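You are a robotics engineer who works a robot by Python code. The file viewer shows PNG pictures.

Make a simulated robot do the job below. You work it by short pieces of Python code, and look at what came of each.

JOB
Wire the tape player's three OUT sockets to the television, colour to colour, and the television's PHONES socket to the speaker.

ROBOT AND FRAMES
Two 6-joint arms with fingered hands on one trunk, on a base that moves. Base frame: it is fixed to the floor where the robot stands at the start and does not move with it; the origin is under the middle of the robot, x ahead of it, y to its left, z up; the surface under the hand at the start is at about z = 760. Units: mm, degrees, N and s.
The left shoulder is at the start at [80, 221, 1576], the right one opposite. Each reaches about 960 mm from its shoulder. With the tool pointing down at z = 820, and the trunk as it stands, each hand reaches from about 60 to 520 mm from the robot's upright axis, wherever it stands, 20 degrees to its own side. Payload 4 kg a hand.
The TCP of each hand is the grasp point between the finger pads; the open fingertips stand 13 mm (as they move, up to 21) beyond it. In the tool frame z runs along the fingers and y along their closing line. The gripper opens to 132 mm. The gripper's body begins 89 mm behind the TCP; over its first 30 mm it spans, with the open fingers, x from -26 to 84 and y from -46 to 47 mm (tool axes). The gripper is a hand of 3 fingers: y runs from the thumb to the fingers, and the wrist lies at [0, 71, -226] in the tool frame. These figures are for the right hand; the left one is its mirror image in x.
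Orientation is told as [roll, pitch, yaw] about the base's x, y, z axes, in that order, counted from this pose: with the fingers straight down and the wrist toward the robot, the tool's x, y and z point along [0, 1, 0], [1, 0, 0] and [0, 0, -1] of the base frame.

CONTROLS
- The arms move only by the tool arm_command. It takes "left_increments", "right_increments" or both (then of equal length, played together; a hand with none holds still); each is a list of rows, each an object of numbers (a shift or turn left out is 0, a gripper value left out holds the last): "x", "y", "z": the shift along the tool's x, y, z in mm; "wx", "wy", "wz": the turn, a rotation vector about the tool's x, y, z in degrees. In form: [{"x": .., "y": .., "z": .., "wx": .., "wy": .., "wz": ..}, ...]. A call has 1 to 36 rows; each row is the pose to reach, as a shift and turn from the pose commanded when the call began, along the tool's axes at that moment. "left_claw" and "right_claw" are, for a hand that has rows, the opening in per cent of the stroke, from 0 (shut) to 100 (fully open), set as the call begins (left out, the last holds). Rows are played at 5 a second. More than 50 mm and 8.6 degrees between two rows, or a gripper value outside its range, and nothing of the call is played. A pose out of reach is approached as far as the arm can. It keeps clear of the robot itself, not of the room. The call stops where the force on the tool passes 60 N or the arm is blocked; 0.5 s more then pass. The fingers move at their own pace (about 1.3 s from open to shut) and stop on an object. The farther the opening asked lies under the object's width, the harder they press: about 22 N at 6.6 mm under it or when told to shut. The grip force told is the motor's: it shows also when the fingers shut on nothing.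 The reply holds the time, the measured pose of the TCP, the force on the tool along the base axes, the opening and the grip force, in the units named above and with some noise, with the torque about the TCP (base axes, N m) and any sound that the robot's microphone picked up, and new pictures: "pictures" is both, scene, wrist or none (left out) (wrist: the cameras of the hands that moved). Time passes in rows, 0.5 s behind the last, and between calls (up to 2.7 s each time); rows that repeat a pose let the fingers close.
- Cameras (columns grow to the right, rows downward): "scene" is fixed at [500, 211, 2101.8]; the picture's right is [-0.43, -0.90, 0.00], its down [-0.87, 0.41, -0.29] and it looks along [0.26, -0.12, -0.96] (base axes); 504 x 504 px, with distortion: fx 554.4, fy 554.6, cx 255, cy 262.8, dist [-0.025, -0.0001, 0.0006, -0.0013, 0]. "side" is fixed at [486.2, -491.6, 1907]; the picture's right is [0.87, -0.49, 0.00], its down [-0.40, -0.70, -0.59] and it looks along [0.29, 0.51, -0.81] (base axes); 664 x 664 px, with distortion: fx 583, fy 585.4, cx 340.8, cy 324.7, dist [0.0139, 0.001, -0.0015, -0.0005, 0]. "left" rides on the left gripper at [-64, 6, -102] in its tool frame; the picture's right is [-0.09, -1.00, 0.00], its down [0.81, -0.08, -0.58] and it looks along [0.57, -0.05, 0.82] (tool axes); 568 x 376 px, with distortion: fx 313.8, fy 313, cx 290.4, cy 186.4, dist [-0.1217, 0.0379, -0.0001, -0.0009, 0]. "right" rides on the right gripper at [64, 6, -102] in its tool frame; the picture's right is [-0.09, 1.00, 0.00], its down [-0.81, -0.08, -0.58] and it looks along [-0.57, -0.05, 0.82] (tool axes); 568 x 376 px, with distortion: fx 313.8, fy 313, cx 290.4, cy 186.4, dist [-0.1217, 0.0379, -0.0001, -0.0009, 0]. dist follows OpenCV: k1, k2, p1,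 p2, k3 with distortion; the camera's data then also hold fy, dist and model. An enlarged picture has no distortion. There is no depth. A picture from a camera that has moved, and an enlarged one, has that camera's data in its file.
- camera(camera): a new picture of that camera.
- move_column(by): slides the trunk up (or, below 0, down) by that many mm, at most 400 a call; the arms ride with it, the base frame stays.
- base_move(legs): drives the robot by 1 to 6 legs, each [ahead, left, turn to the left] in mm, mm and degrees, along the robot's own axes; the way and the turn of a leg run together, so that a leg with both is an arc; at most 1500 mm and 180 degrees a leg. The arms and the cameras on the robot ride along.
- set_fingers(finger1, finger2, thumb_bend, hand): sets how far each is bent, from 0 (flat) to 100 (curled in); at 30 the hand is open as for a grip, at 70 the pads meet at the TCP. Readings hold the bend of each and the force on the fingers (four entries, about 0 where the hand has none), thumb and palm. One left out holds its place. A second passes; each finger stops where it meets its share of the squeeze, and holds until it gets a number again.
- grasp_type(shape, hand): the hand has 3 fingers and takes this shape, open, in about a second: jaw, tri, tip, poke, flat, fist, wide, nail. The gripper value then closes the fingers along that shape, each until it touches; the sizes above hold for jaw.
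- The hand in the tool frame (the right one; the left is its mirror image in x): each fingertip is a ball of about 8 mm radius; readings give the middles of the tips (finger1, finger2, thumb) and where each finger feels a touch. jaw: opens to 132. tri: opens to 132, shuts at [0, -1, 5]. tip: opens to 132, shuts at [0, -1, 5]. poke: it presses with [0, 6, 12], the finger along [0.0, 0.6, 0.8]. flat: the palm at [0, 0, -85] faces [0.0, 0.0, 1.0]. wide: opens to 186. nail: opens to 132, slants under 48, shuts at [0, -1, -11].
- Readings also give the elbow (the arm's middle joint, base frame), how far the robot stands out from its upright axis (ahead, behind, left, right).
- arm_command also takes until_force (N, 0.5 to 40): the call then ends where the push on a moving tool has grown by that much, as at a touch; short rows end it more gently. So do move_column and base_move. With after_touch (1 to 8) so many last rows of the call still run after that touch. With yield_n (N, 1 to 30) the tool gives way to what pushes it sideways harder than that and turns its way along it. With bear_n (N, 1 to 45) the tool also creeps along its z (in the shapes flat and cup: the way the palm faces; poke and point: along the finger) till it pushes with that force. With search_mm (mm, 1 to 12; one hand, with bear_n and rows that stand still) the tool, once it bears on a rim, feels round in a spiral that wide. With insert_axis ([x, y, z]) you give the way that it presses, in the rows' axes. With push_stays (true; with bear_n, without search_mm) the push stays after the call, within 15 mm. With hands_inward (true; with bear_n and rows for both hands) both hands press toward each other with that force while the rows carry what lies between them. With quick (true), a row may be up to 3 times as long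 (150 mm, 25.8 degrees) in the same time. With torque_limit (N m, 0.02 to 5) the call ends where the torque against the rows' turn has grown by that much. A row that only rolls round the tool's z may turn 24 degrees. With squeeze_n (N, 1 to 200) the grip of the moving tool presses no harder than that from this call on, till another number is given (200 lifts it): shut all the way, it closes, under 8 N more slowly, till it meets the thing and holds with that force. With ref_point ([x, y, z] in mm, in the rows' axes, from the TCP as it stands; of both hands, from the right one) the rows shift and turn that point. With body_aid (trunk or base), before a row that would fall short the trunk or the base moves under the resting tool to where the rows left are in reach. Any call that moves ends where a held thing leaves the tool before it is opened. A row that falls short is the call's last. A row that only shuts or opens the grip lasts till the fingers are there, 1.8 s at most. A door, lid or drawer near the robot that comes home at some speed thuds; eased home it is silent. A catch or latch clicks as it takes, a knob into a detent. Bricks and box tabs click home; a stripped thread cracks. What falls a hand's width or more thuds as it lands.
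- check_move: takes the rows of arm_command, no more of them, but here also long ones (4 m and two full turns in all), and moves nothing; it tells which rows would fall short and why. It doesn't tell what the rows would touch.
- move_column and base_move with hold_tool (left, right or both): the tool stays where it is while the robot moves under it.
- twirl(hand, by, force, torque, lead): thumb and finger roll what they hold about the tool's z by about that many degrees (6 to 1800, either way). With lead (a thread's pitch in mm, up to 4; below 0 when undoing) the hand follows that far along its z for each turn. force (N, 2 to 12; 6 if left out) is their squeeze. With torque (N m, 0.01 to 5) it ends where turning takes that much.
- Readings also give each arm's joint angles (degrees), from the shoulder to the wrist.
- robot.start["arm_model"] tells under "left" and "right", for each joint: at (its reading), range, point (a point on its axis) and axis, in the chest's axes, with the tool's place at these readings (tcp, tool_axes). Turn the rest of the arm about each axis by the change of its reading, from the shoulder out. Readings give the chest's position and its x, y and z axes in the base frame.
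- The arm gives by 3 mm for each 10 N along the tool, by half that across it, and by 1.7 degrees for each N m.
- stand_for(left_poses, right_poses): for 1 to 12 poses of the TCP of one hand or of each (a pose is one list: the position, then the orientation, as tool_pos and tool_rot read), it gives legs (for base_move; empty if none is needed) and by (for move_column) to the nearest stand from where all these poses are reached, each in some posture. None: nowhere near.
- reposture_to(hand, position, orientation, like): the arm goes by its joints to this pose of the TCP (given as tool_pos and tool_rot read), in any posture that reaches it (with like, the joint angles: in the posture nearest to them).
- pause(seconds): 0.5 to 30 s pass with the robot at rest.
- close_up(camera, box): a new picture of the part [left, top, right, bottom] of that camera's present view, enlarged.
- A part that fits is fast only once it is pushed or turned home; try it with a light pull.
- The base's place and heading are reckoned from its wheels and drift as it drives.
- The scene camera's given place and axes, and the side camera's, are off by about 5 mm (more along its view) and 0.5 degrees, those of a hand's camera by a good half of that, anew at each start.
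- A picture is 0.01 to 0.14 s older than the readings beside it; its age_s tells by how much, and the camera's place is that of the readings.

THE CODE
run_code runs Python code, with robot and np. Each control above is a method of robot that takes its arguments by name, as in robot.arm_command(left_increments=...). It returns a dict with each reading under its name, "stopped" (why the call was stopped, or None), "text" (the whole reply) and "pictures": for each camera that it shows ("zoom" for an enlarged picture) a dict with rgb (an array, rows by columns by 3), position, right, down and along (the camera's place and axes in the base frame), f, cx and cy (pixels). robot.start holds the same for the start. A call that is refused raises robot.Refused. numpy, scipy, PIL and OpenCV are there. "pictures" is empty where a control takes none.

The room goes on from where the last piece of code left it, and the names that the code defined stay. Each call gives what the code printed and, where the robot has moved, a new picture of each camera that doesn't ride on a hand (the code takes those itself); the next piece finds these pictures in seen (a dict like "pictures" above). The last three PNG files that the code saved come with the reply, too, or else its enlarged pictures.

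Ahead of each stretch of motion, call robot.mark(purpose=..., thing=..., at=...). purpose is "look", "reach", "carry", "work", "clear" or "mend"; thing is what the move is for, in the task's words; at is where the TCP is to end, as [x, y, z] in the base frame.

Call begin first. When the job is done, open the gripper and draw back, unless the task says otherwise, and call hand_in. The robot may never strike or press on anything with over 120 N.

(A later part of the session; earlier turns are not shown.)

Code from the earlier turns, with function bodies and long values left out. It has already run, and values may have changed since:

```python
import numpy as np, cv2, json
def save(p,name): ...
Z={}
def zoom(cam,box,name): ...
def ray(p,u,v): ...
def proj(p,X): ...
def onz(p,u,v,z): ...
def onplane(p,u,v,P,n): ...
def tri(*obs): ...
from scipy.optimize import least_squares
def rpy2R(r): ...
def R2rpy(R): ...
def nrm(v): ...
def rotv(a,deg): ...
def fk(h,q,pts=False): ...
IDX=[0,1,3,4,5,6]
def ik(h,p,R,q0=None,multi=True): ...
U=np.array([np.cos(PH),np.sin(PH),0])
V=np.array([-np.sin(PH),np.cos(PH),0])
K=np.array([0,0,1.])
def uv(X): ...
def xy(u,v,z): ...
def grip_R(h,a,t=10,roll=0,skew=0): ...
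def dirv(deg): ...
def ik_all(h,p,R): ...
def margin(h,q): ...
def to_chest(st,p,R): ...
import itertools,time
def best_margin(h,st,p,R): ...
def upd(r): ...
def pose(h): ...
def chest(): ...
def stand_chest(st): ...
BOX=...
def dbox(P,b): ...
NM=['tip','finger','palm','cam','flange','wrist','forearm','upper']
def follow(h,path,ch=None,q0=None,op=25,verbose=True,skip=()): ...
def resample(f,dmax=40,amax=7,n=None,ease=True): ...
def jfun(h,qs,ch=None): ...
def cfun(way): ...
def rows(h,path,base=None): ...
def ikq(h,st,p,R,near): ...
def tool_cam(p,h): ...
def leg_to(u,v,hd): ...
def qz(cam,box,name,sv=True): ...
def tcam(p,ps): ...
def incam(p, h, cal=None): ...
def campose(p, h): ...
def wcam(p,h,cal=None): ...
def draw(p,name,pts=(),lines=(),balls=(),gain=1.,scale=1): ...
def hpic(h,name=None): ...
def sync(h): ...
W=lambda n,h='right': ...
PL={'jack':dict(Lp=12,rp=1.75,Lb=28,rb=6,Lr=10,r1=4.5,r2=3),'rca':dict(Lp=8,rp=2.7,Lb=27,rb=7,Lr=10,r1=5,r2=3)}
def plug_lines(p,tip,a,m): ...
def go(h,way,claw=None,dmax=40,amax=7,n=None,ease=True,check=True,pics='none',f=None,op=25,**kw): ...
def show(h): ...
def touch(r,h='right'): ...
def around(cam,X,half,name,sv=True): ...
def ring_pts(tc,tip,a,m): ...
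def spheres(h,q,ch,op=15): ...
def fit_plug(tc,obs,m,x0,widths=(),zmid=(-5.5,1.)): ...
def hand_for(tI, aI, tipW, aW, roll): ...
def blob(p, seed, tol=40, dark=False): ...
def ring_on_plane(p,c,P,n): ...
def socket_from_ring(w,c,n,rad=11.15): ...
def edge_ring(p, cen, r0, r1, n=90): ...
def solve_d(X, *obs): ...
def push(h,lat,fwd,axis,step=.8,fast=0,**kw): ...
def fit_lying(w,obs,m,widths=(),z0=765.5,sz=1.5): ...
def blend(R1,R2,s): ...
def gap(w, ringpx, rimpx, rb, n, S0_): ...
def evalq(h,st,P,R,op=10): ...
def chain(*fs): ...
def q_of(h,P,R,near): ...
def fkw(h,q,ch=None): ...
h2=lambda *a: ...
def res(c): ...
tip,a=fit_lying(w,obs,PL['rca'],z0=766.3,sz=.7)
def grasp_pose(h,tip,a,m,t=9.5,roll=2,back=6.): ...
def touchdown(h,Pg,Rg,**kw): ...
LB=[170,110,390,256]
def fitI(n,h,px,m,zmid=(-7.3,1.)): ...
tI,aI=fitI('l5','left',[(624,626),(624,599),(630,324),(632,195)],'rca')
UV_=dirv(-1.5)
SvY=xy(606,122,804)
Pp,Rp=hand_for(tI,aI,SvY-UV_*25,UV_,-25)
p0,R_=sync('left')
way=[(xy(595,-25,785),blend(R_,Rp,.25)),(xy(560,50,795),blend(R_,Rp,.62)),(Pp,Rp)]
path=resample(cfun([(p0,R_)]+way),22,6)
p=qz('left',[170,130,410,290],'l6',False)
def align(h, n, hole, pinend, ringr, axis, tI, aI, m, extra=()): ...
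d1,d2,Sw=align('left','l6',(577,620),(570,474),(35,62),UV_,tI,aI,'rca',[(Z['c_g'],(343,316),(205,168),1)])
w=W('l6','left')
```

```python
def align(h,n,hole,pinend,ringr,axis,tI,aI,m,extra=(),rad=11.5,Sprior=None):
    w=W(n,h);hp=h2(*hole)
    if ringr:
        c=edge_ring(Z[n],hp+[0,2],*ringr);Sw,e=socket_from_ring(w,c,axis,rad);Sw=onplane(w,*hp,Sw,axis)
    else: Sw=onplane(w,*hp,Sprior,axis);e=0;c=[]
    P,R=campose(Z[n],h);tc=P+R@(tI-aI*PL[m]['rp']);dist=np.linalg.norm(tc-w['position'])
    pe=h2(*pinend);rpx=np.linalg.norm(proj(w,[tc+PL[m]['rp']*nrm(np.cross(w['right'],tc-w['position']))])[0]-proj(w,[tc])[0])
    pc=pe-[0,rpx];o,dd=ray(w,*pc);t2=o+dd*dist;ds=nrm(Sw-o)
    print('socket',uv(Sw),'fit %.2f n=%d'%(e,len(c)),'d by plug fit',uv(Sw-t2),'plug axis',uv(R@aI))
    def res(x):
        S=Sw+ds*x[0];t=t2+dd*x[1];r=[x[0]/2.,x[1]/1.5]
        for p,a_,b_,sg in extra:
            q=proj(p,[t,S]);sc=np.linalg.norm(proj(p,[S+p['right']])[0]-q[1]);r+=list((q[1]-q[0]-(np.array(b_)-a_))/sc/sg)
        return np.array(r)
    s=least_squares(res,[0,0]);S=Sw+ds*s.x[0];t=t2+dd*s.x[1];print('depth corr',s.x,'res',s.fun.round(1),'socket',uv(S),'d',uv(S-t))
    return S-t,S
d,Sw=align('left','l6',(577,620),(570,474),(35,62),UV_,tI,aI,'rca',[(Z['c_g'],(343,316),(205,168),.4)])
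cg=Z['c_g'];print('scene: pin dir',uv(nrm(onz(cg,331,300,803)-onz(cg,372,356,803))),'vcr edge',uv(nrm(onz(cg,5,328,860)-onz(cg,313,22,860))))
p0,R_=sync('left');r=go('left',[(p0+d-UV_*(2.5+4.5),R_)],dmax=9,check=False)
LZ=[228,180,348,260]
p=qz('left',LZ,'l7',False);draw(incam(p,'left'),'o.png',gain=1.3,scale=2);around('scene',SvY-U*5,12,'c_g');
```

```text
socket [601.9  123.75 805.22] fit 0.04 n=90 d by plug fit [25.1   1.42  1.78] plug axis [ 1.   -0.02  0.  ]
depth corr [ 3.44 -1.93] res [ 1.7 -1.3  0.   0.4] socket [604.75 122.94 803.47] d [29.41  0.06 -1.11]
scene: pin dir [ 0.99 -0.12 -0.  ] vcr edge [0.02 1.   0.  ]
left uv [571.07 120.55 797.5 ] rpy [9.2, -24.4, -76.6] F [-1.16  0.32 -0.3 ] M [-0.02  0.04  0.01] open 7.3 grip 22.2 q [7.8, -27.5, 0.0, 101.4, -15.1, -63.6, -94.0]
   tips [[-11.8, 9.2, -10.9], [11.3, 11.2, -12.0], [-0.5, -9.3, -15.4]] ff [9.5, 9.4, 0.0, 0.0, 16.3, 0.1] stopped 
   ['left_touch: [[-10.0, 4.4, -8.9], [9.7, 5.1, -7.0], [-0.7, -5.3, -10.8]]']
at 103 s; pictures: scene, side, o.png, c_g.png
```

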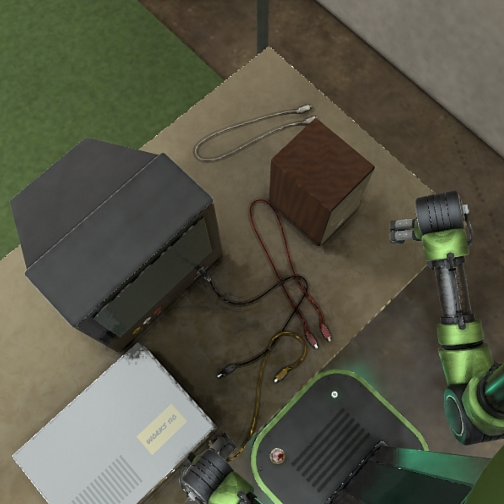

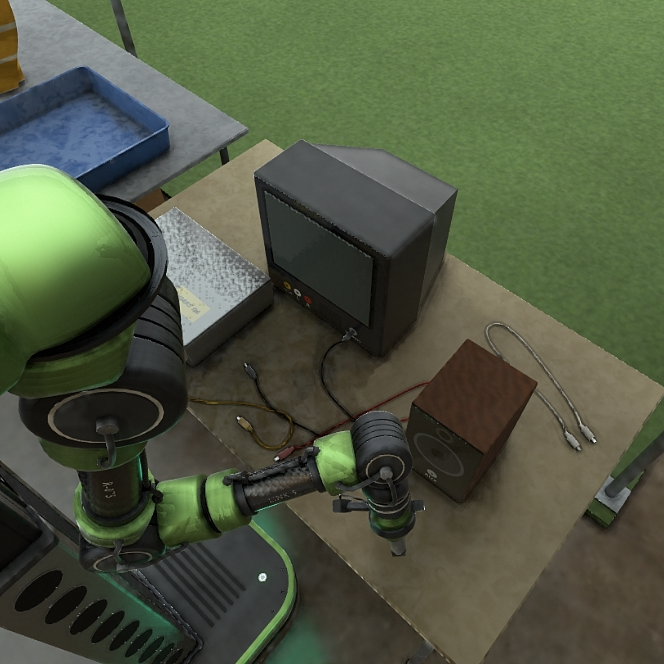

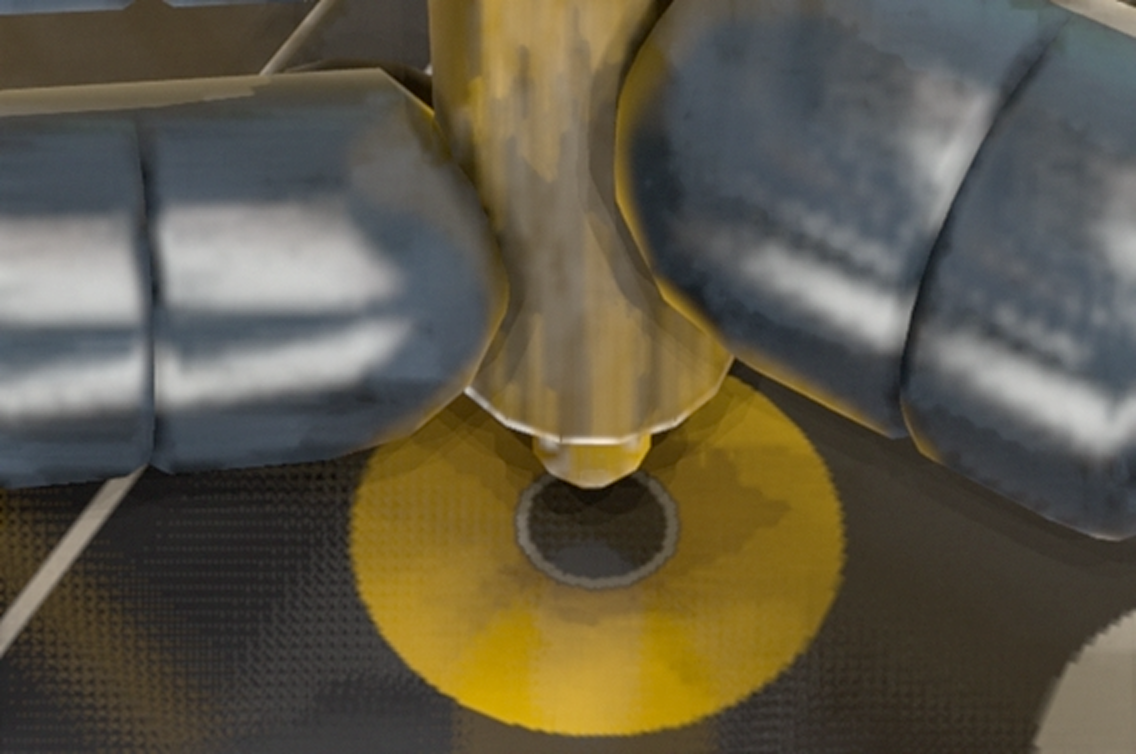

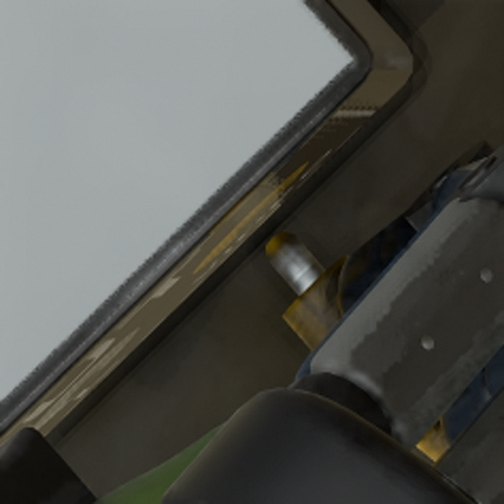

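```python
d,Sw=align('left','l7',(597,525),(592,488),(85,135),UV_,tI,aI,'rca',[(Z['c_g'],(283,250),(252,220),.35)],rad=11.65)
ref=around('scene',xy(700,150,860),45,'c_v0',False)
def shift_of(n0,cam,X,half,pts):
    p=around(cam,X,half,'tmp',False);A=Z[n0]['rgb'].astype(np.float32).mean(2);B=p['rgb'].astype(np.float32).mean(2);out=[]
    for P in pts:
        x,y=proj(p,[P])[0].astype(int);x=np.clip(x,40,A.shape[1]-40);y=np.clip(y,40,A.shape[0]-40)
        s=cv2.phaseCorrelate(A[y-40:y+40,x-40:x+40].copy(),B[y-40:y+40,x-40:x+40].copy(),cv2.createHanningWindow((80,80),cv2.CV_32F))[0]
        out.append(uv(onz(p,x+s[0],y+s[1],P[2])-onz(p,x,y,P[2]))[:2])
    print('shift',out);return out
around('scene',xy(800,130,860),60,'c_v0',False)
vshift=lambda:shift_of('c_v0','scene',xy(800,130,860),60,[xy(860,79,860),xy(700,160,860)])
ax_d=d@UV_;lat=d-UV_*ax_d;print(uv(lat),ax_d)
robot.mark(purpose='work',thing='yellow cable plug into the tape player OUT VIDEO',at=(pose('left')[0]+UV_*(ax_d+7.8)).tolist())
r=push('left',lat,ax_d+9,UV_,step=.7,fast=max(ax_d-3.5,1),until_force=5);vshift()
p=qz('left',LB,'l8',False);draw(incam(p,'left'),'o.png',gain=1.3,scale=2);around('scene',SvY-U*5,12,'c_g');
```

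```text
socket [601.9  123.65 806.  ] fit 0.40 n=46 d by plug fit [2.29 1.69 3.12] plug axis [ 1.   -0.03 -0.01]
depth corr [ 3.29 -1.8 ] res [ 1.6 -1.2  0.3  0.3] socket [604.44 122.74 804.11] d [6.17 0.26 0.17]
[0.01 0.42 0.17] 6.1657175175834915
left uv [580.37 120.36 797.2 ] rpy [9.3, -24.3, -76.6] F [-0.68  0.46 -0.2 ] M [-0.01 -0.01 -0.01] open 7.3 grip 21.7 q [7.5, -26.5, 0.0, 100.8, -15.1, -64.0, -93.7]
   tips [[-11.8, 9.2, -10.9], [11.3, 11.2, -12.0], [-0.5, -9.3, -15.4]] ff [9.4, 9.4, 0.1, 0.0, 16.7, 0.1] stopped stopped in row 14 (left hand): the force on the tool changed by as much as was asked; the commanded pose now lies on the row's line, as far along as t
   ['left_touch: [[-9.7, 5.0, -8.6], [10.2, 4.6, -7.1], [1.2, -6.0, -10.9]]']
moved [ 6.51  1.29 -0.84]
shift [array([ 0.02, -0.02]), array([0.04, 0.  ])]
at 106 s; pictures: scene, side, o.png, c_g.png
```

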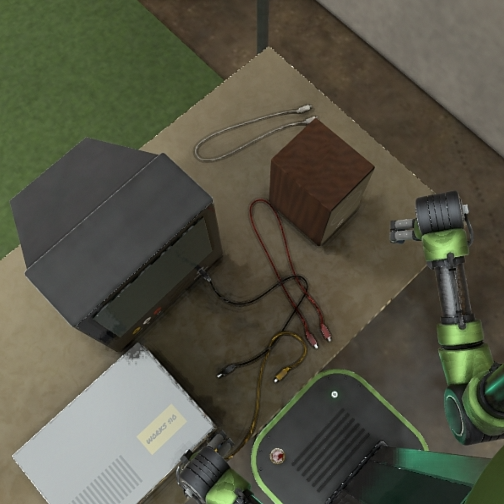

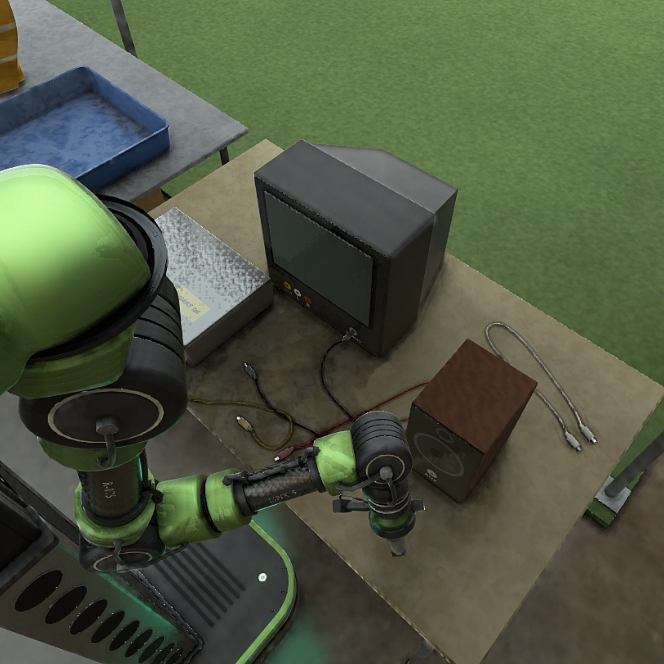

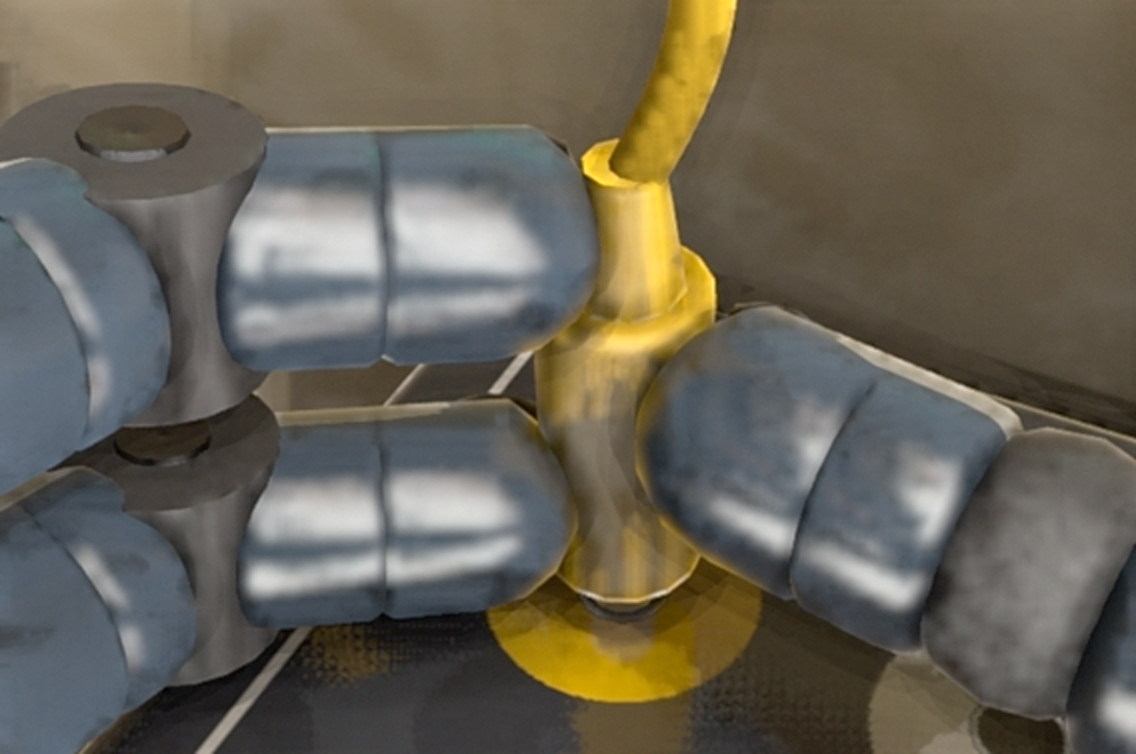

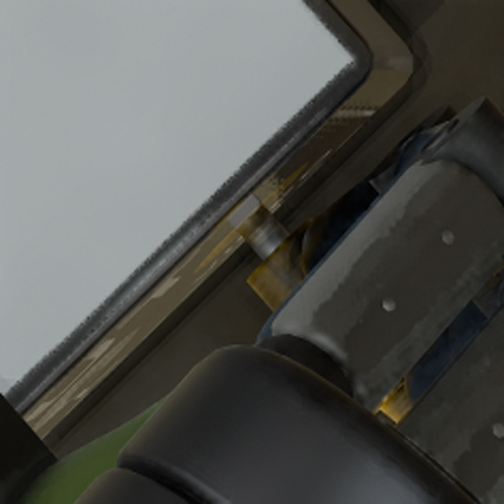

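```python
def press(h,axis,n=15,rows_=6,lat=None):
    p0,R_=sync(h);rw=rows(h,[(p0+(lat if lat is not None else 0),R_)]*rows_,(p0,R_))
    r=upd(robot.arm_command(**{h+'_increments':rw},bear_n=n,insert_axis=(R_.T@axis).tolist()));show(h);touch(r,h);return r
r=press('left',UV_,15,6);vshift()
p=qz('left',LB,'l9',False);draw(incam(p,'left'),'o.png',gain=1.3,scale=2);around('scene',SvY-U*5,12,'c_g');
```

```text
left uv [585.91 118.34 798.  ] rpy [8.9, -24.5, -76.4] F [-9.3   1.36  1.3 ] M [ 0.05 -0.08  0.05] open 5.9 grip 22.0 q [7.1, -25.5, 0.0, 100.2, -15.1, -64.9, -93.5]
   tips [[-11.4, 11.1, -10.1], [11.7, 11.2, -9.5], [-0.5, -9.3, -15.4]] ff [9.6, 9.7, 0.0, 0.0, 18.7, 0.0] stopped 
   ['left_mean force: [-8.62, -1.92, 0.32]', 'left_touch: [[-11.5, 5.7, -7.8], [9.0, 5.1, -5.9], [1.2, -5.1, -10.0]]', 'heard: snap']
shift [array([-0.01,  0.01]), array([0.04, 0.02])]
at 108 s; pictures: scene, side, o.png, c_g.png
```

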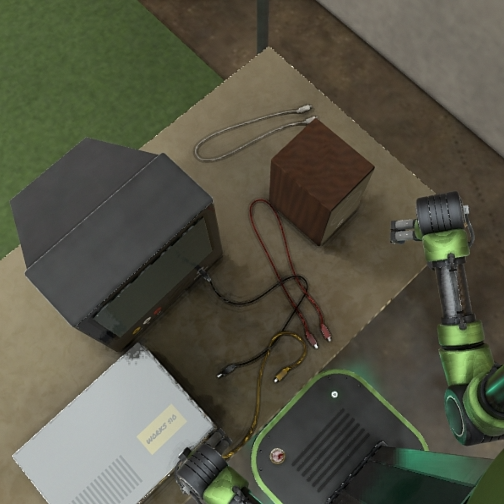

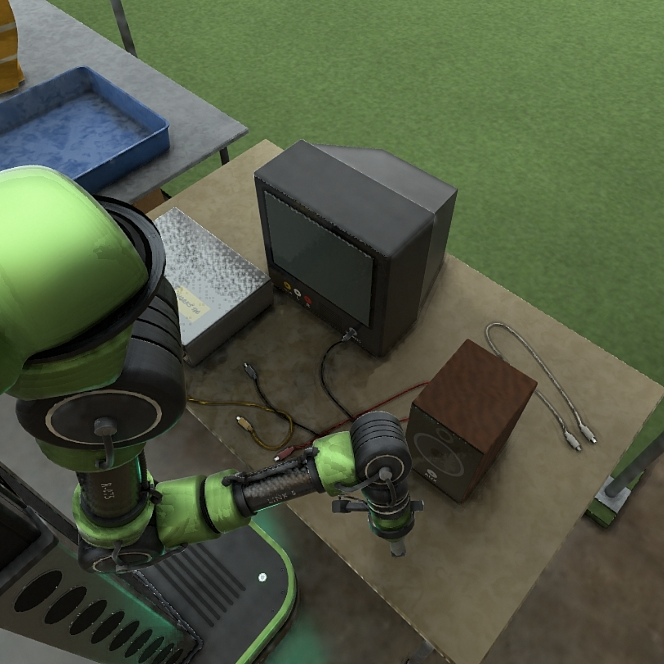

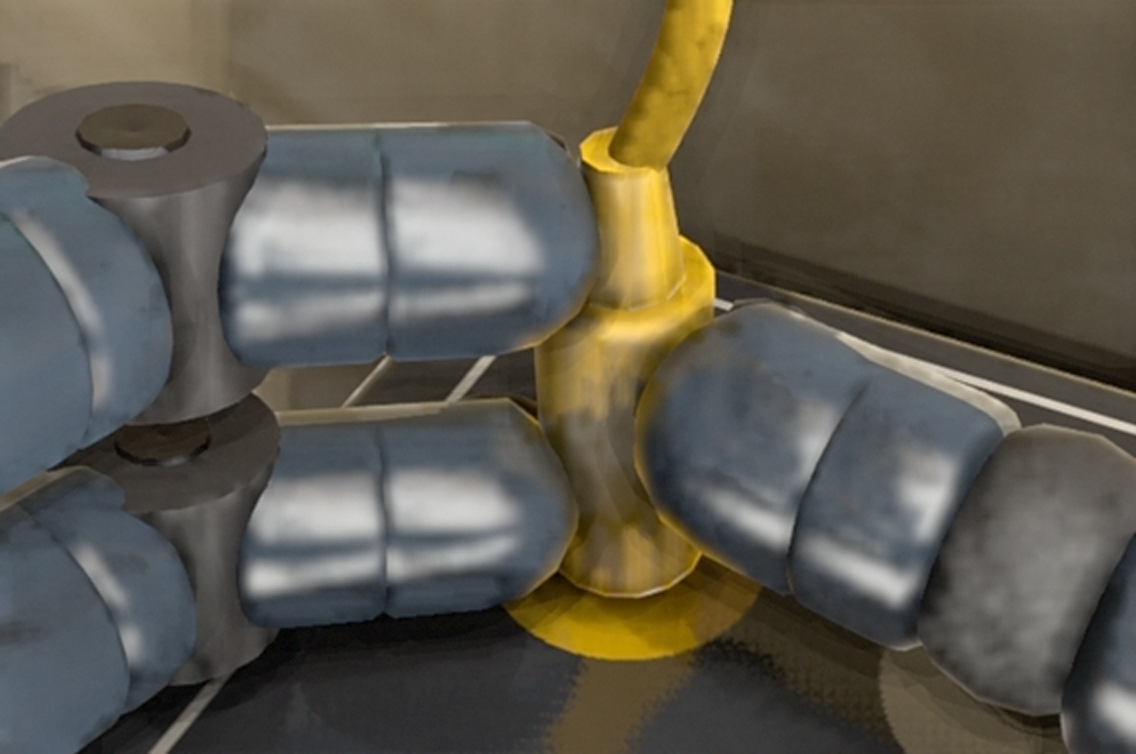

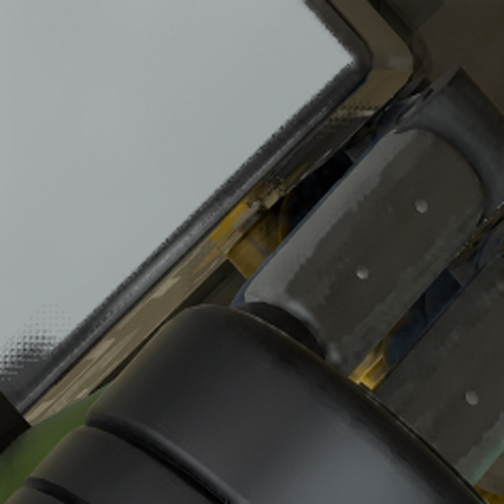

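```python
gap(W('l9','left'),h2(624,659),h2(625,597),6.5,UV_,xy(604.4,122.7,804.1))
def pull(h,axis,mm=1.2):
    p0,R_=sync(h);rw=rows(h,[(p0-axis*mm*.6,R_)]+[(p0-axis*mm,R_)]*3,(p0,R_))
    r=upd(robot.arm_command(**{h+'_increments':rw}));show(h);touch(r,h);print('mean uv',uv(r[h+'_mean force']) if h+'_mean force' in r else None);return r
r=pull('left',UV_,1.3)
p=qz('left',LB,'l10',False);draw(incam(p,'left'),'o.png',gain=1.3,scale=2)
```

```text
gap 1.5 [ 0.55  2.56 -0.49] [-0.2 -0.1 -0.  -0.   0.4  1.7 -0.3]
left uv [586.06 118.18 798.2 ] rpy [8.9, -24.5, -76.4] F [-6.58  2.39 -0.8 ] M [-0.01 -0.06  0.07] open 5.9 grip 21.6 q [7.0, -25.5, 0.0, 100.3, -15.2, -64.9, -93.3]
   tips [[-11.4, 11.1, -10.1], [12.1, 10.0, -9.4], [-0.5, -9.3, -15.4]] ff [9.4, 9.1, 0.1, 0.1, 19.7, 0.0] stopped 
   ['left_mean force: [-7.66, -0.12, -0.78]', 'left_touch: [[-10.2, 6.0, -8.6], [8.4, 5.0, -6.3], [2.5, -4.9, -9.5]]']
mean uv [-7.24  2.51 -0.78]
at 108 s; pictures: scene, side, o.png
```

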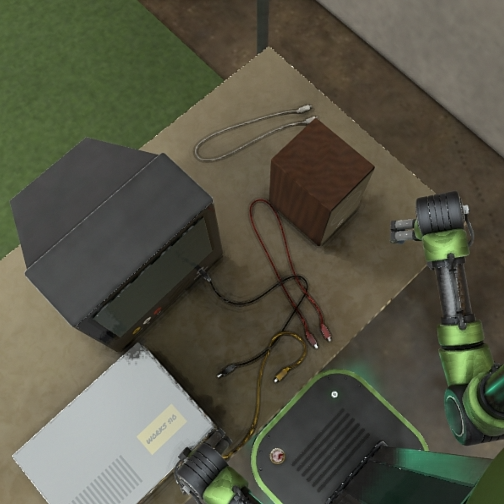

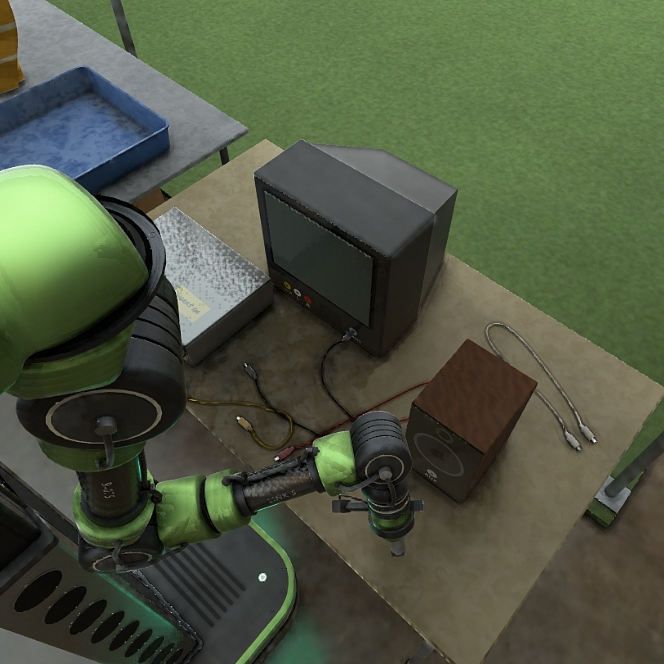

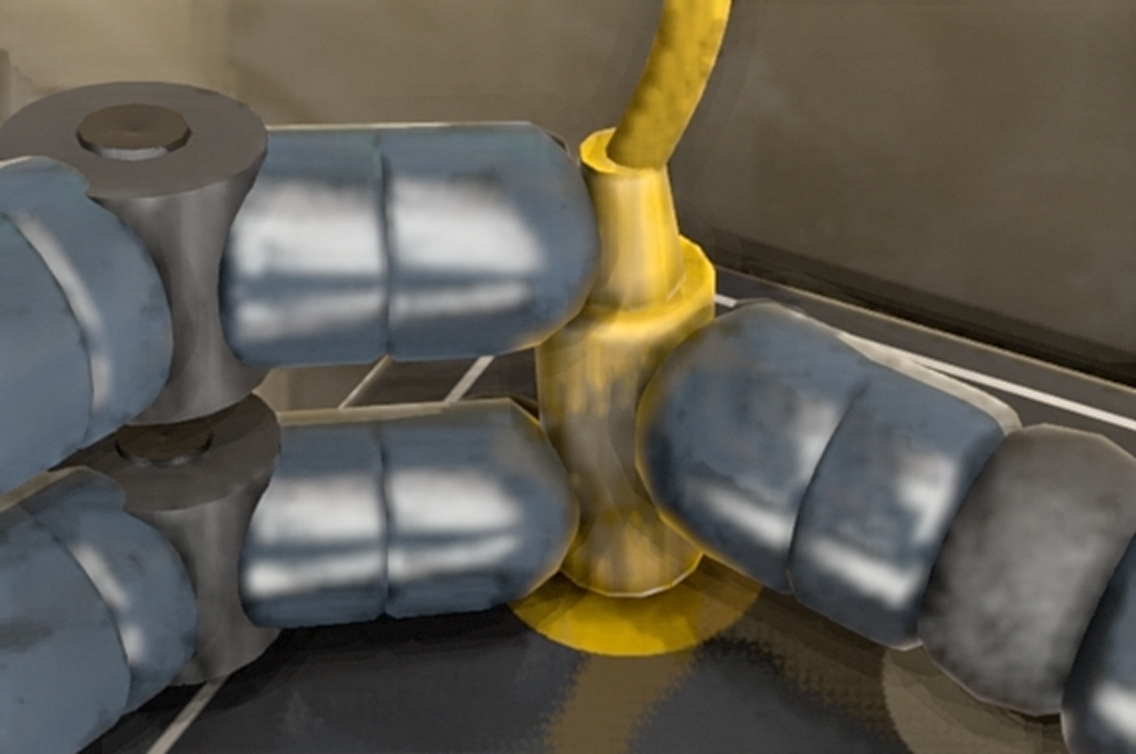

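```python
gap(W('l10','left'),h2(624,654.5),h2(625,596),6.5,UV_,xy(604.4,122.7,804.1))
r=pull('left',UV_,2.6)
p=qz('left',LB,'l11',False);draw(incam(p,'left'),'o.png',gain=1.3,scale=2)
```

```text
gap 1.1 [ 0.44  2.31 -0.52] [-0.2 -0.  -0.  -0.   0.3  1.5 -0.3]
left uv [586.   118.31 798.4 ] rpy [9.0, -24.5, -76.4] F [-3.22  2.56 -1.  ] M [-0.02 -0.02  0.01] open 5.8 grip 21.5 q [7.1, -25.6, 0.0, 100.4, -15.1, -64.8, -93.5]
   tips [[-12.0, 10.7, -9.5], [12.1, 10.0, -9.4], [-0.5, -9.3, -15.4]] ff [9.4, 9.0, 0.0, 0.0, 19.3, 0.0] stopped 
   ['left_mean force: [-3.95, 0.24, -0.9]', 'left_touch: [[-9.9, 4.8, -8.0], [9.2, 5.2, -6.9], [1.3, -5.3, -8.7]]']
mean uv [-3.63  1.58 -0.9 ]
at 109 s; pictures: scene, side, o.png
```

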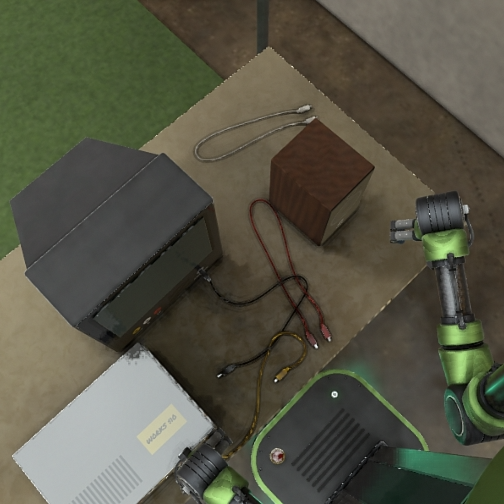

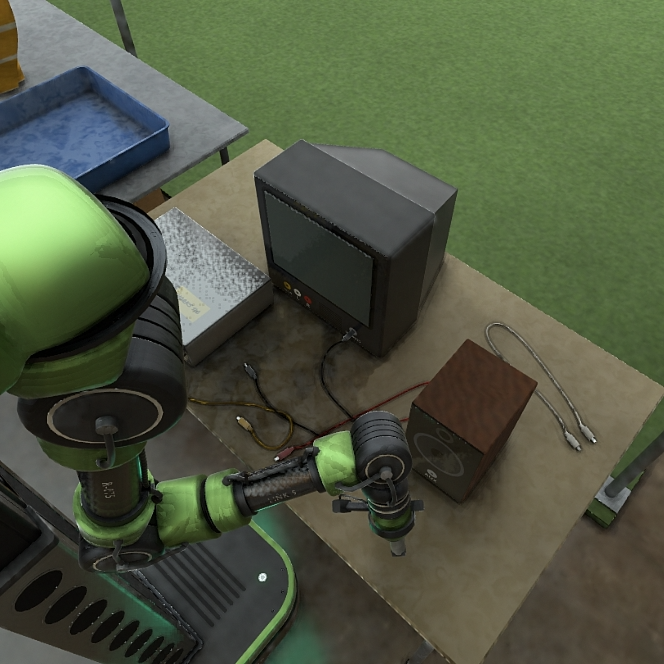

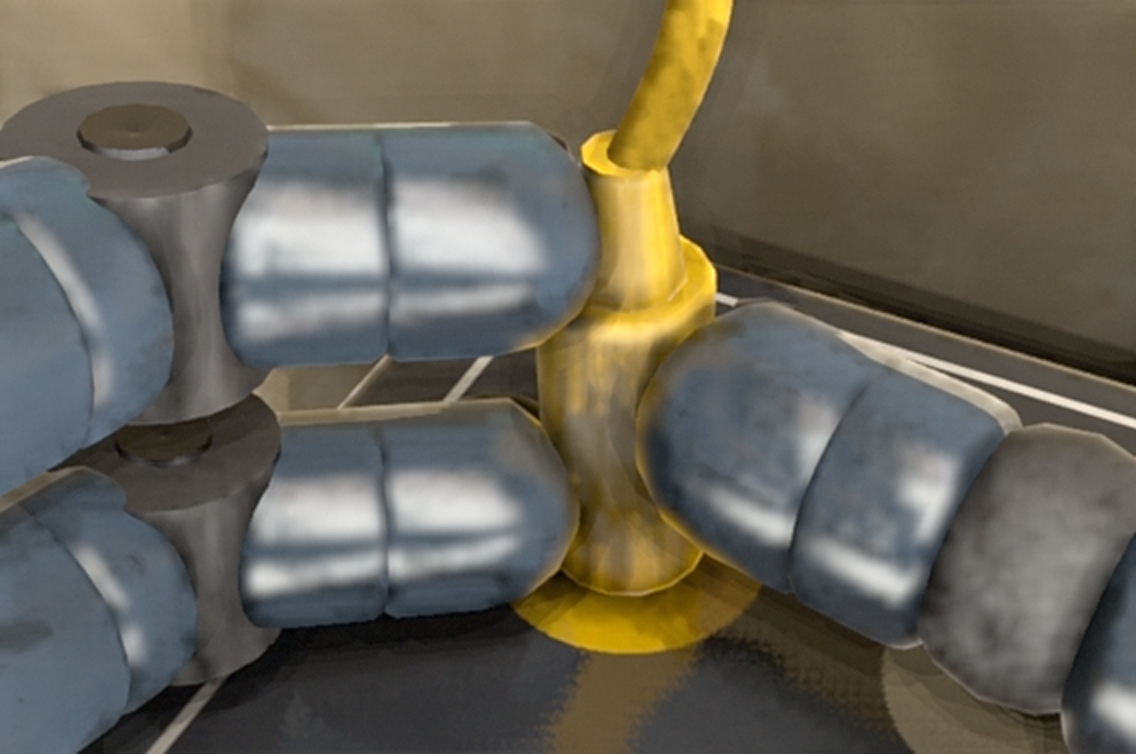

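```python
r=pull('left',UV_,4.5)
p=qz('left',LB,'l12',False);draw(incam(p,'left'),'o.png',gain=1.3,scale=2)
```

```text
left uv [585.72 119.58 797.5 ] rpy [9.4, -24.4, -76.6] F [3.29 1.14 0.4 ] M [0.   0.03 0.02] open 5.6 grip 22.0 q [7.3, -26.0, 0.0, 100.7, -15.1, -64.3, -93.5]
   tips [[-12.0, 10.7, -9.5], [12.1, 10.0, -9.4], [-0.5, -9.3, -15.4]] ff [8.3, 9.1, 0.0, 0.0, 18.3, 0.0] stopped 
   ['left_mean force: [3.22, 2.34, 0.1]', 'left_touch: [[-9.6, 4.9, -7.1], [9.0, 5.4, -4.8], [1.4, -6.0, -8.8]]']
mean uv [3.83 1.1  0.1 ]
at 110 s; pictures: scene, side, o.png
```

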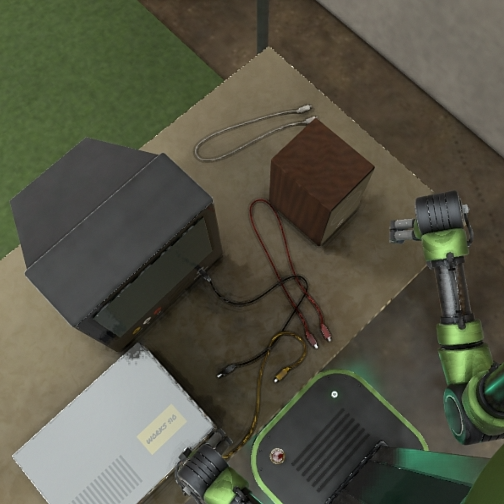

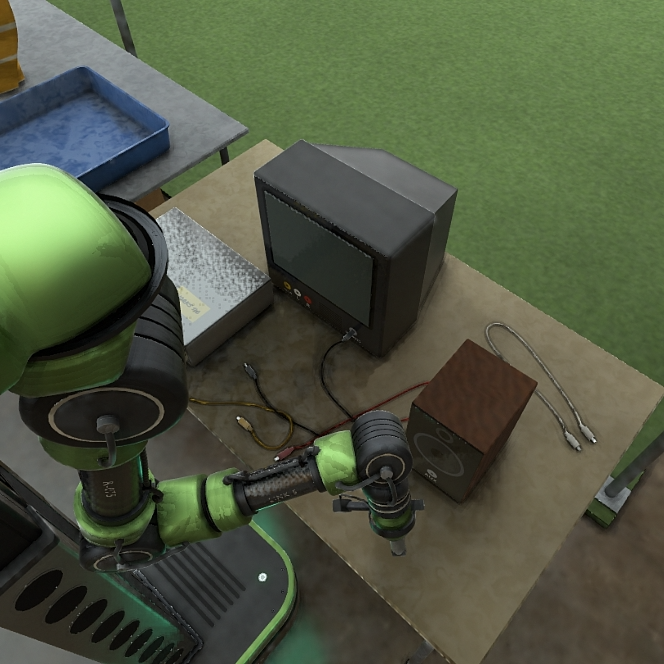

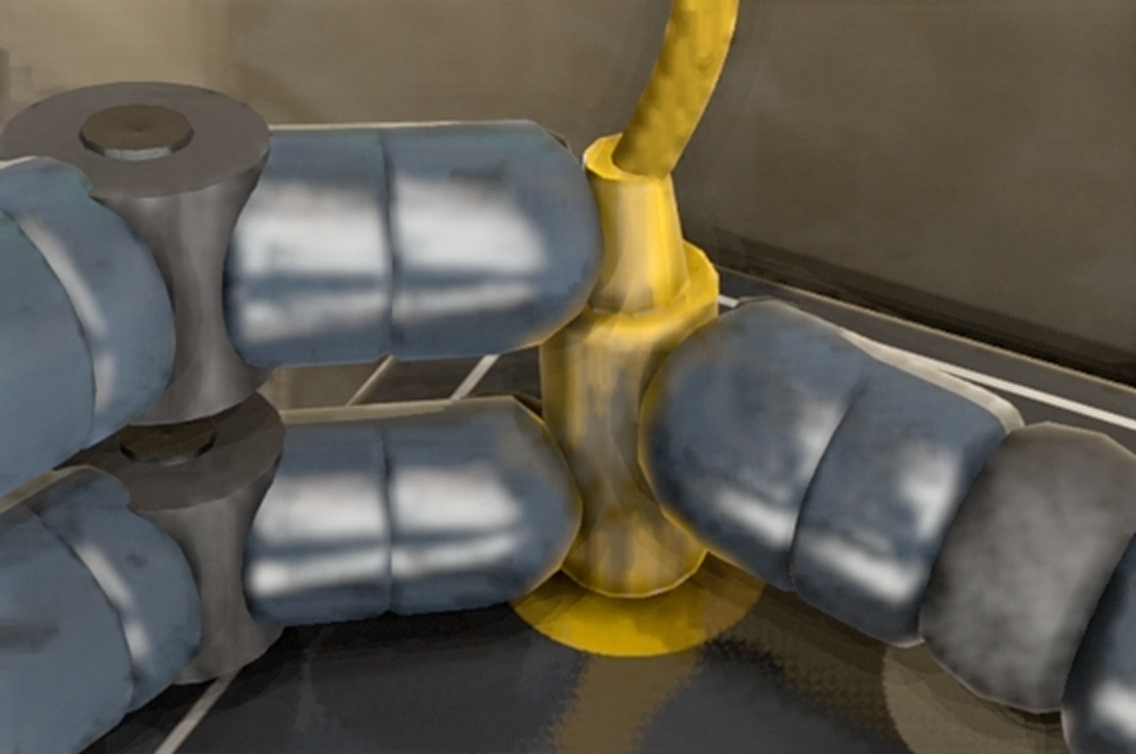

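```python
p=qz('left',[284,130,568,376],'l13',False);draw(incam(p,'left'),'o.png',gain=1.3,scale=2)
p=qz('left',[0,110,284,376],'l14',False);draw(incam(p,'left'),'o2.png',gain=1.3,scale=2)
```

```text
at 110 s; pictures: o.png, o2.png
```

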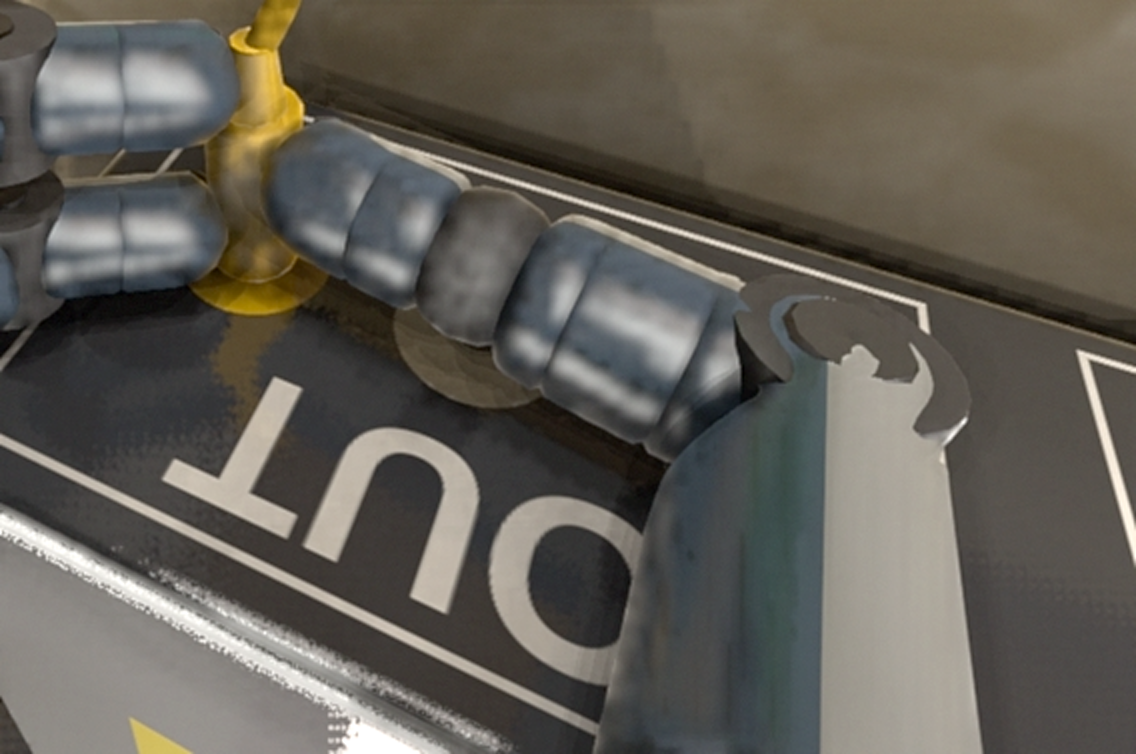

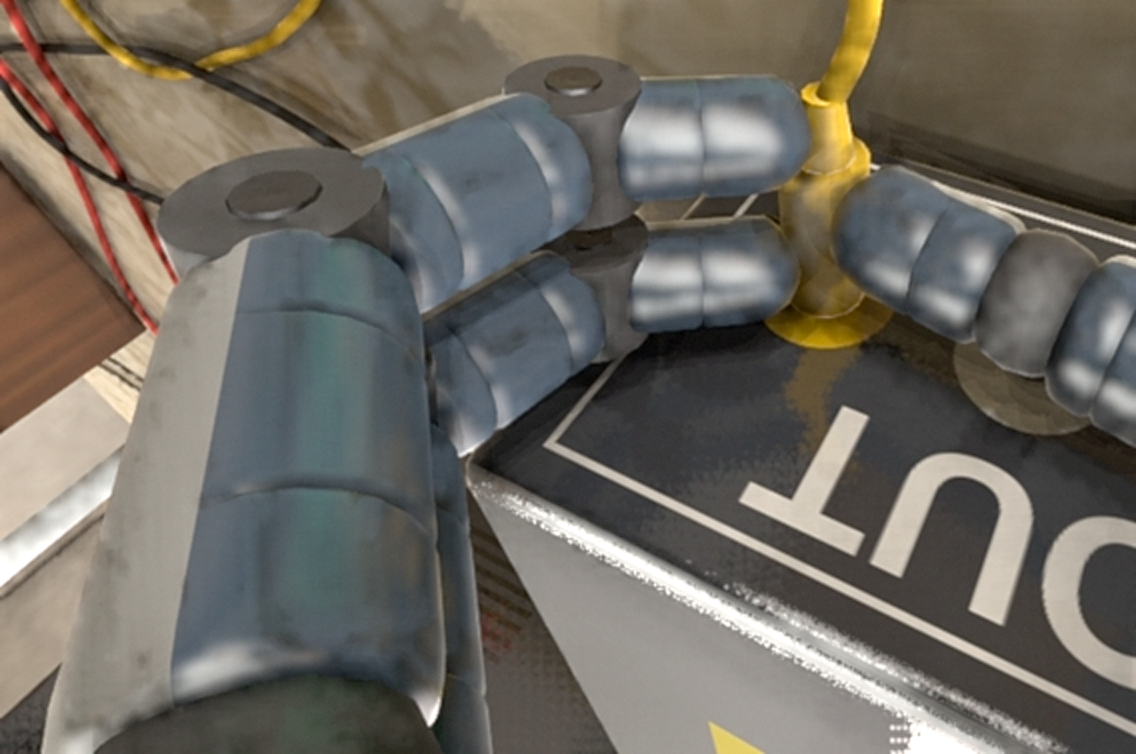

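```python
ex=np.array([1.,0,0]);a13=incam(Z['l13'],'left');a14=incam(Z['l14'],'left')
print('tDIP',onplane(a13,*h2(490,267),[0,0,0],ex),'tPIP',onplane(a13,*h2(853,338),[-12,0,0],ex))
print('fDIP',onplane(a14,*h2(573,81),[-22,0,0],ex),'fPIP',onplane(a14,*h2(274,194),[-23.5,0,0],ex))
def spheres(h,q,ch,op=7):
    T_,R_,P=fk(h,q,True);c,Rc=ch;s=1 if h=='right' else -1;S=[];y0=op/2+7
    def seg(a,b,r,n,nm):
        for t in np.linspace(0,1,n): S.append((*(a+(b-a)*t),r,nm))
    W_=lambda *x:T_+R_@np.array(x,float)
    for x,sg,z0,d,pp in((12,1,-11,(21,-19),(41,-44)),(-12,1,-11,(21,-19),(41,-44)),(0,-1,-14,(20,-25),(44,-46))):
        seg(W_(x,sg*y0,z0),W_(x,sg*(y0+d[0]),d[1]),8.5,4,0);seg(W_(x,sg*(y0+d[0]),d[1]),W_(x,sg*(y0/2+5+pp[0]),pp[1]),10,5,1);seg(W_(x,sg*(y0/2+5+pp[0]),pp[1]),W_(x,sg*34,-90),11,5,1)
    seg(W_(0,-20,-112),W_(0,20,-112),28,3,2);seg(W_(s*40,6,-115),W_(s*68,6,-112),19,2,3)
    seg(W_(0,8,-150),W_(0,71,-226),34,5,4)
    fa=nrm(P[5]-P[4]);fl=nrm(W_(0,-.64,.77)-T_);ax=nrm(np.cross(fa,fl))
    seg(P[5]-ax*25,P[5]+ax*25,39,3,5);seg(P[5]-fa*70,P[4],50,5,6);seg(P[4],P[3],58,3,6);seg(P[3],P[1],65,6,7)
    S=np.array(S);S[:,:3]=S[:,:3]@Rc.T+c;return S
StY=xy(896.5,68.5,806)
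BOX['vcr']=([604,82.4,760],[861,435,854]);BOX['phones']=([845,-146,799],[897,-133,811]);BOX['table']=([522,-745,700],[1255,600,760])
def clear(h,st,P,R,op=7):
    qs=ik_all(h,*to_chest(st,P,R))
    if not qs: return 'far'
    q=qs[0];S=spheres(h,q,stand_chest(st),op);o={}
    for b in('tv','vcr','phones','table','spk'):
        d_=dbox(uv(S[:,:3]),BOX[b])-S[:,3];m=S[:,4]>=(2 if b=='tv' else 0);j=np.where(m)[0][d_[m].argmin()]
        if d_[j]<60:o[b]='%s %d'%(NM[int(S[j,4])],d_[j])
    return '%s m%d %s'%(q[IDX].round().astype(int),margin(h,q),o)
tI0,aI0=tI.copy(),aI.copy()
for ro in(45,52,60):
    for dep in(-2,10.3):
        P,R=hand_for(tI0,aI0,StY+U*dep,U,ro);print(ro,dep,clear('left',(300,-330,0,-230),P,R))
P,R=hand_for(tI0,aI0,StY+U*10.3,U,52)
for st in itertools.product([282,320],[-250,-330,-420],[0],[-180,-240,-300]): print(st,clear('left',st,P,R))
```

```text
tDIP [  0.   -28.03 -28.14] tPIP [-12.   -54.26 -48.72]
fDIP [-22.    30.92 -20.68] fPIP [-23.5   48.63 -48.76]
45 -2 [ -3  13  69 -86 -84 -81] m31 {'tv': 'palm 15', 'vcr': 'finger -4', 'phones': 'wrist 35', 'table': 'finger 21'}
45 10.3 [ -3  15  66 -86 -84 -80] m31 {'tv': 'palm 2', 'vcr': 'finger 6', 'phones': 'wrist 34', 'table': 'finger 21'}
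52 -2 [ -4  14  63 -93 -86 -77] m28 {'tv': 'palm 15', 'vcr': 'finger 0', 'phones': 'wrist 12', 'table': 'finger 16'}
52 10.3 [ -4  17  60 -93 -86 -76] m28 {'tv': 'palm 2', 'vcr': 'finger 8', 'phones': 'wrist 9', 'table': 'finger 16'}
60 -2 [  -5   17   54 -101  -90  -71] m24 {'tv': 'palm 15', 'vcr': 'finger 4', 'phones': 'wrist -10', 'table': 'finger 8'}
60 10.3 [  -5   20   50 -101  -90  -70] m24 {'tv': 'palm 2', 'vcr': 'finger 11', 'phones': 'wrist -17', 'table': 'finger 8'}
(282, -250, 0, -180) [-13  32  25 -89 -95 -57] m19 {'tv': 'wrist 0', 'vcr': 'finger 8', 'phones': 'wrist 14', 'table': 'finger 16'}
(282, -250, 0, -240) [-13  22  53 -91 -95 -75] m19 {'tv': 'palm 2', 'vcr': 'finger 8', 'phones': 'wrist 9', 'table': 'finger 16'}
(282, -250, 0, -300) [-13  19  68 -92 -95 -87] m20 {'tv': 'palm 2', 'vcr': 'finger 8', 'phones': 'wrist 8', 'table': 'finger 16'}
(282, -330, 0, -180) [ -4  27  34 -94 -87 -60] m27 {'tv': 'wrist 1', 'vcr': 'finger 8', 'phones': 'wrist 13', 'table': 'finger 16'}
(282, -330, 0, -240) [ -4  20  57 -93 -86 -76] m28 {'tv': 'palm 2', 'vcr': 'finger 8', 'phones': 'wrist 9', 'table': 'finger 16'}
(282, -330, 0, -300) [ -4  17  71 -92 -86 -88] m29 {'tv': 'palm 2', 'vcr': 'finger 8', 'phones': 'wrist 8', 'table': 'finger 16'}
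(282, -420, 0, -180) [   6   28   33 -100  -78  -59] m30 {'tv': 'wrist 1', 'vcr': 'finger 8', 'phones': 'wrist 13', 'table': 'finger 16'}
(282, -420, 0, -240) [  6  20  57 -96 -76 -75] m39 {'tv': 'palm 2', 'vcr': 'finger 8', 'phones': 'wrist 9', 'table': 'finger 16'}
(282, -420, 0, -300) [  6  17  71 -93 -75 -87] m39 {'tv': 'palm 2', 'vcr': 'finger 8', 'phones': 'wrist 8', 'table': 'finger 16'}
(320, -250, 0, -180) [-14  20  45 -90 -96 -65] m18 {'tv': 'palm 2', 'vcr': 'finger 8', 'phones': 'wrist 11', 'table': 'finger 16'}
(320, -250, 0, -240) [-14  15  64 -91 -96 -79] m18 {'tv': 'palm 2', 'vcr': 'finger 8', 'phones': 'wrist 8', 'table': 'finger 16'}
(320, -250, 0, -300) [-14  13  77 -92 -96 -90] m19 {'tv': 'palm 2', 'vcr': 'finger 8', 'phones': 'wrist 8', 'table': 'finger 16'}
(320, -330, 0, -180) [ -4  17  50 -94 -87 -66] m27 {'tv': 'palm 2', 'vcr': 'finger 8', 'phones': 'wrist 11', 'table': 'finger 16'}
(320, -330, 0, -240) [ -4  12  67 -93 -86 -79] m28 {'tv': 'palm 2', 'vcr': 'finger 8', 'phones': 'wrist 8', 'table': 'finger 16'}
(320, -330, 0, -300) [ -4  11  80 -92 -86 -90] m29 {'tv': 'palm 2', 'vcr': 'finger 8', 'phones': 'wrist 8', 'table': 'finger 16'}
(320, -420, 0, -180) [  7  18  49 -98 -77 -65] m38 {'tv': 'palm 2', 'vcr': 'finger 8', 'phones': 'wrist 11', 'table': 'finger 16'}
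(320, -420, 0, -240) [  7  13  67 -95 -75 -78] m39 {'tv': 'palm 2', 'vcr': 'finger 8', 'phones': 'wrist 8', 'table': 'finger 16'}
(320, -420, 0, -300) [  7  11  80 -92 -74 -89] m40 {'tv': 'palm 2', 'vcr': 'finger 8', 'phones': 'wrist 8', 'table': 'finger 16'}
at 110 s; pictures: none, as the robot has not moved
```

```python
OFF=xy(0,3.7,0)
ct=around('scene',xy(600,-120,765),25,'c_y')
ct0=Z['c_t'];tB=onz(ct0,263,436,771)+OFF;rB=onz(ct0,309,390,771)+OFF;tB[2]=rB[2]=766.3;aB=nrm(tB-rB);print(uv(tB),uv(rB),np.degrees(np.arctan2(aB@V,aB@U)))
Pg,Rg=grasp_pose('left',tB,aB,PL['rca'],t=11,roll=3)
P,R=hand_for(tI0,aI0,StY+U*10.3,U,55)
for u_,v_,hd in itertools.product([282,305],[-150,-200,-250,-330],[0]):
    print(u_,v_,hd,'pick',clear('left',(u_,v_,hd,-65),Pg+K*35,Rg)[:42],'| tvY',clear('left',(u_,v_,hd,-230),P,R))
```

```text
[582.57 -77.2  766.3 ] [ 581.61 -123.    766.3 ] 88.79451255400109
282 -150 0 pick [ -38   -1   77   15 -112   42] m3 {'table | tvY [ -24   35   28  -88 -106  -63] m8 {'tv': 'wrist 2', 'vcr': 'finger 9', 'phones': 'wrist 1', 'table': 'finger 13'}
282 -200 0 pick [ -31   -5   82   11 -114   35] m1 {'table | tvY [ -19   28   40  -91 -102  -68] m13 {'tv': 'palm 2', 'vcr': 'finger 9', 'phones': 'wrist 0', 'table': 'finger 13'}
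282 -250 0 pick [ -23   -8   85    5 -115   26] m0 {'table | tvY [-14  24  46 -93 -97 -71] m18 {'tv': 'palm 2', 'vcr': 'finger 9', 'phones': 'wrist 0', 'table': 'finger 13'}
282 -330 0 pick [  -8  -12   88   -5 -114   10] m0 {'table | tvY [ -5  21  51 -96 -88 -72] m27 {'tv': 'palm 2', 'vcr': 'finger 9', 'phones': 'wrist 0', 'table': 'finger 13'}
305 -150 0 pick [ -40   -4   80   17 -111   44] m3 {'table | tvY [ -25   28   41  -89 -107  -69] m7 {'tv': 'palm 2', 'vcr': 'finger 9', 'phones': 'wrist 0', 'table': 'finger 13'}
305 -200 0 pick [ -33   -8   85   12 -113   37] m1 {'table | tvY [ -20   23   49  -91 -102  -72] m12 {'tv': 'palm 2', 'vcr': 'finger 9', 'phones': 'wrist 0', 'table': 'finger 13'}
305 -250 0 pick [ -24  -12   88    7 -114   28] m0 {'table | tvY [-14  19  54 -93 -97 -74] m17 {'tv': 'palm 2', 'vcr': 'finger 9', 'phones': 'wrist -1', 'table': 'finger 13'}
305 -330 0 pick [  -8  -15   91   -4 -114   11] m1 {'table | tvY [ -5  17  58 -96 -88 -74] m27 {'tv': 'palm 2', 'vcr': 'finger 9', 'phones': 'wrist -1', 'table': 'finger 13'}
at 110 s; pictures: c_y.png
```

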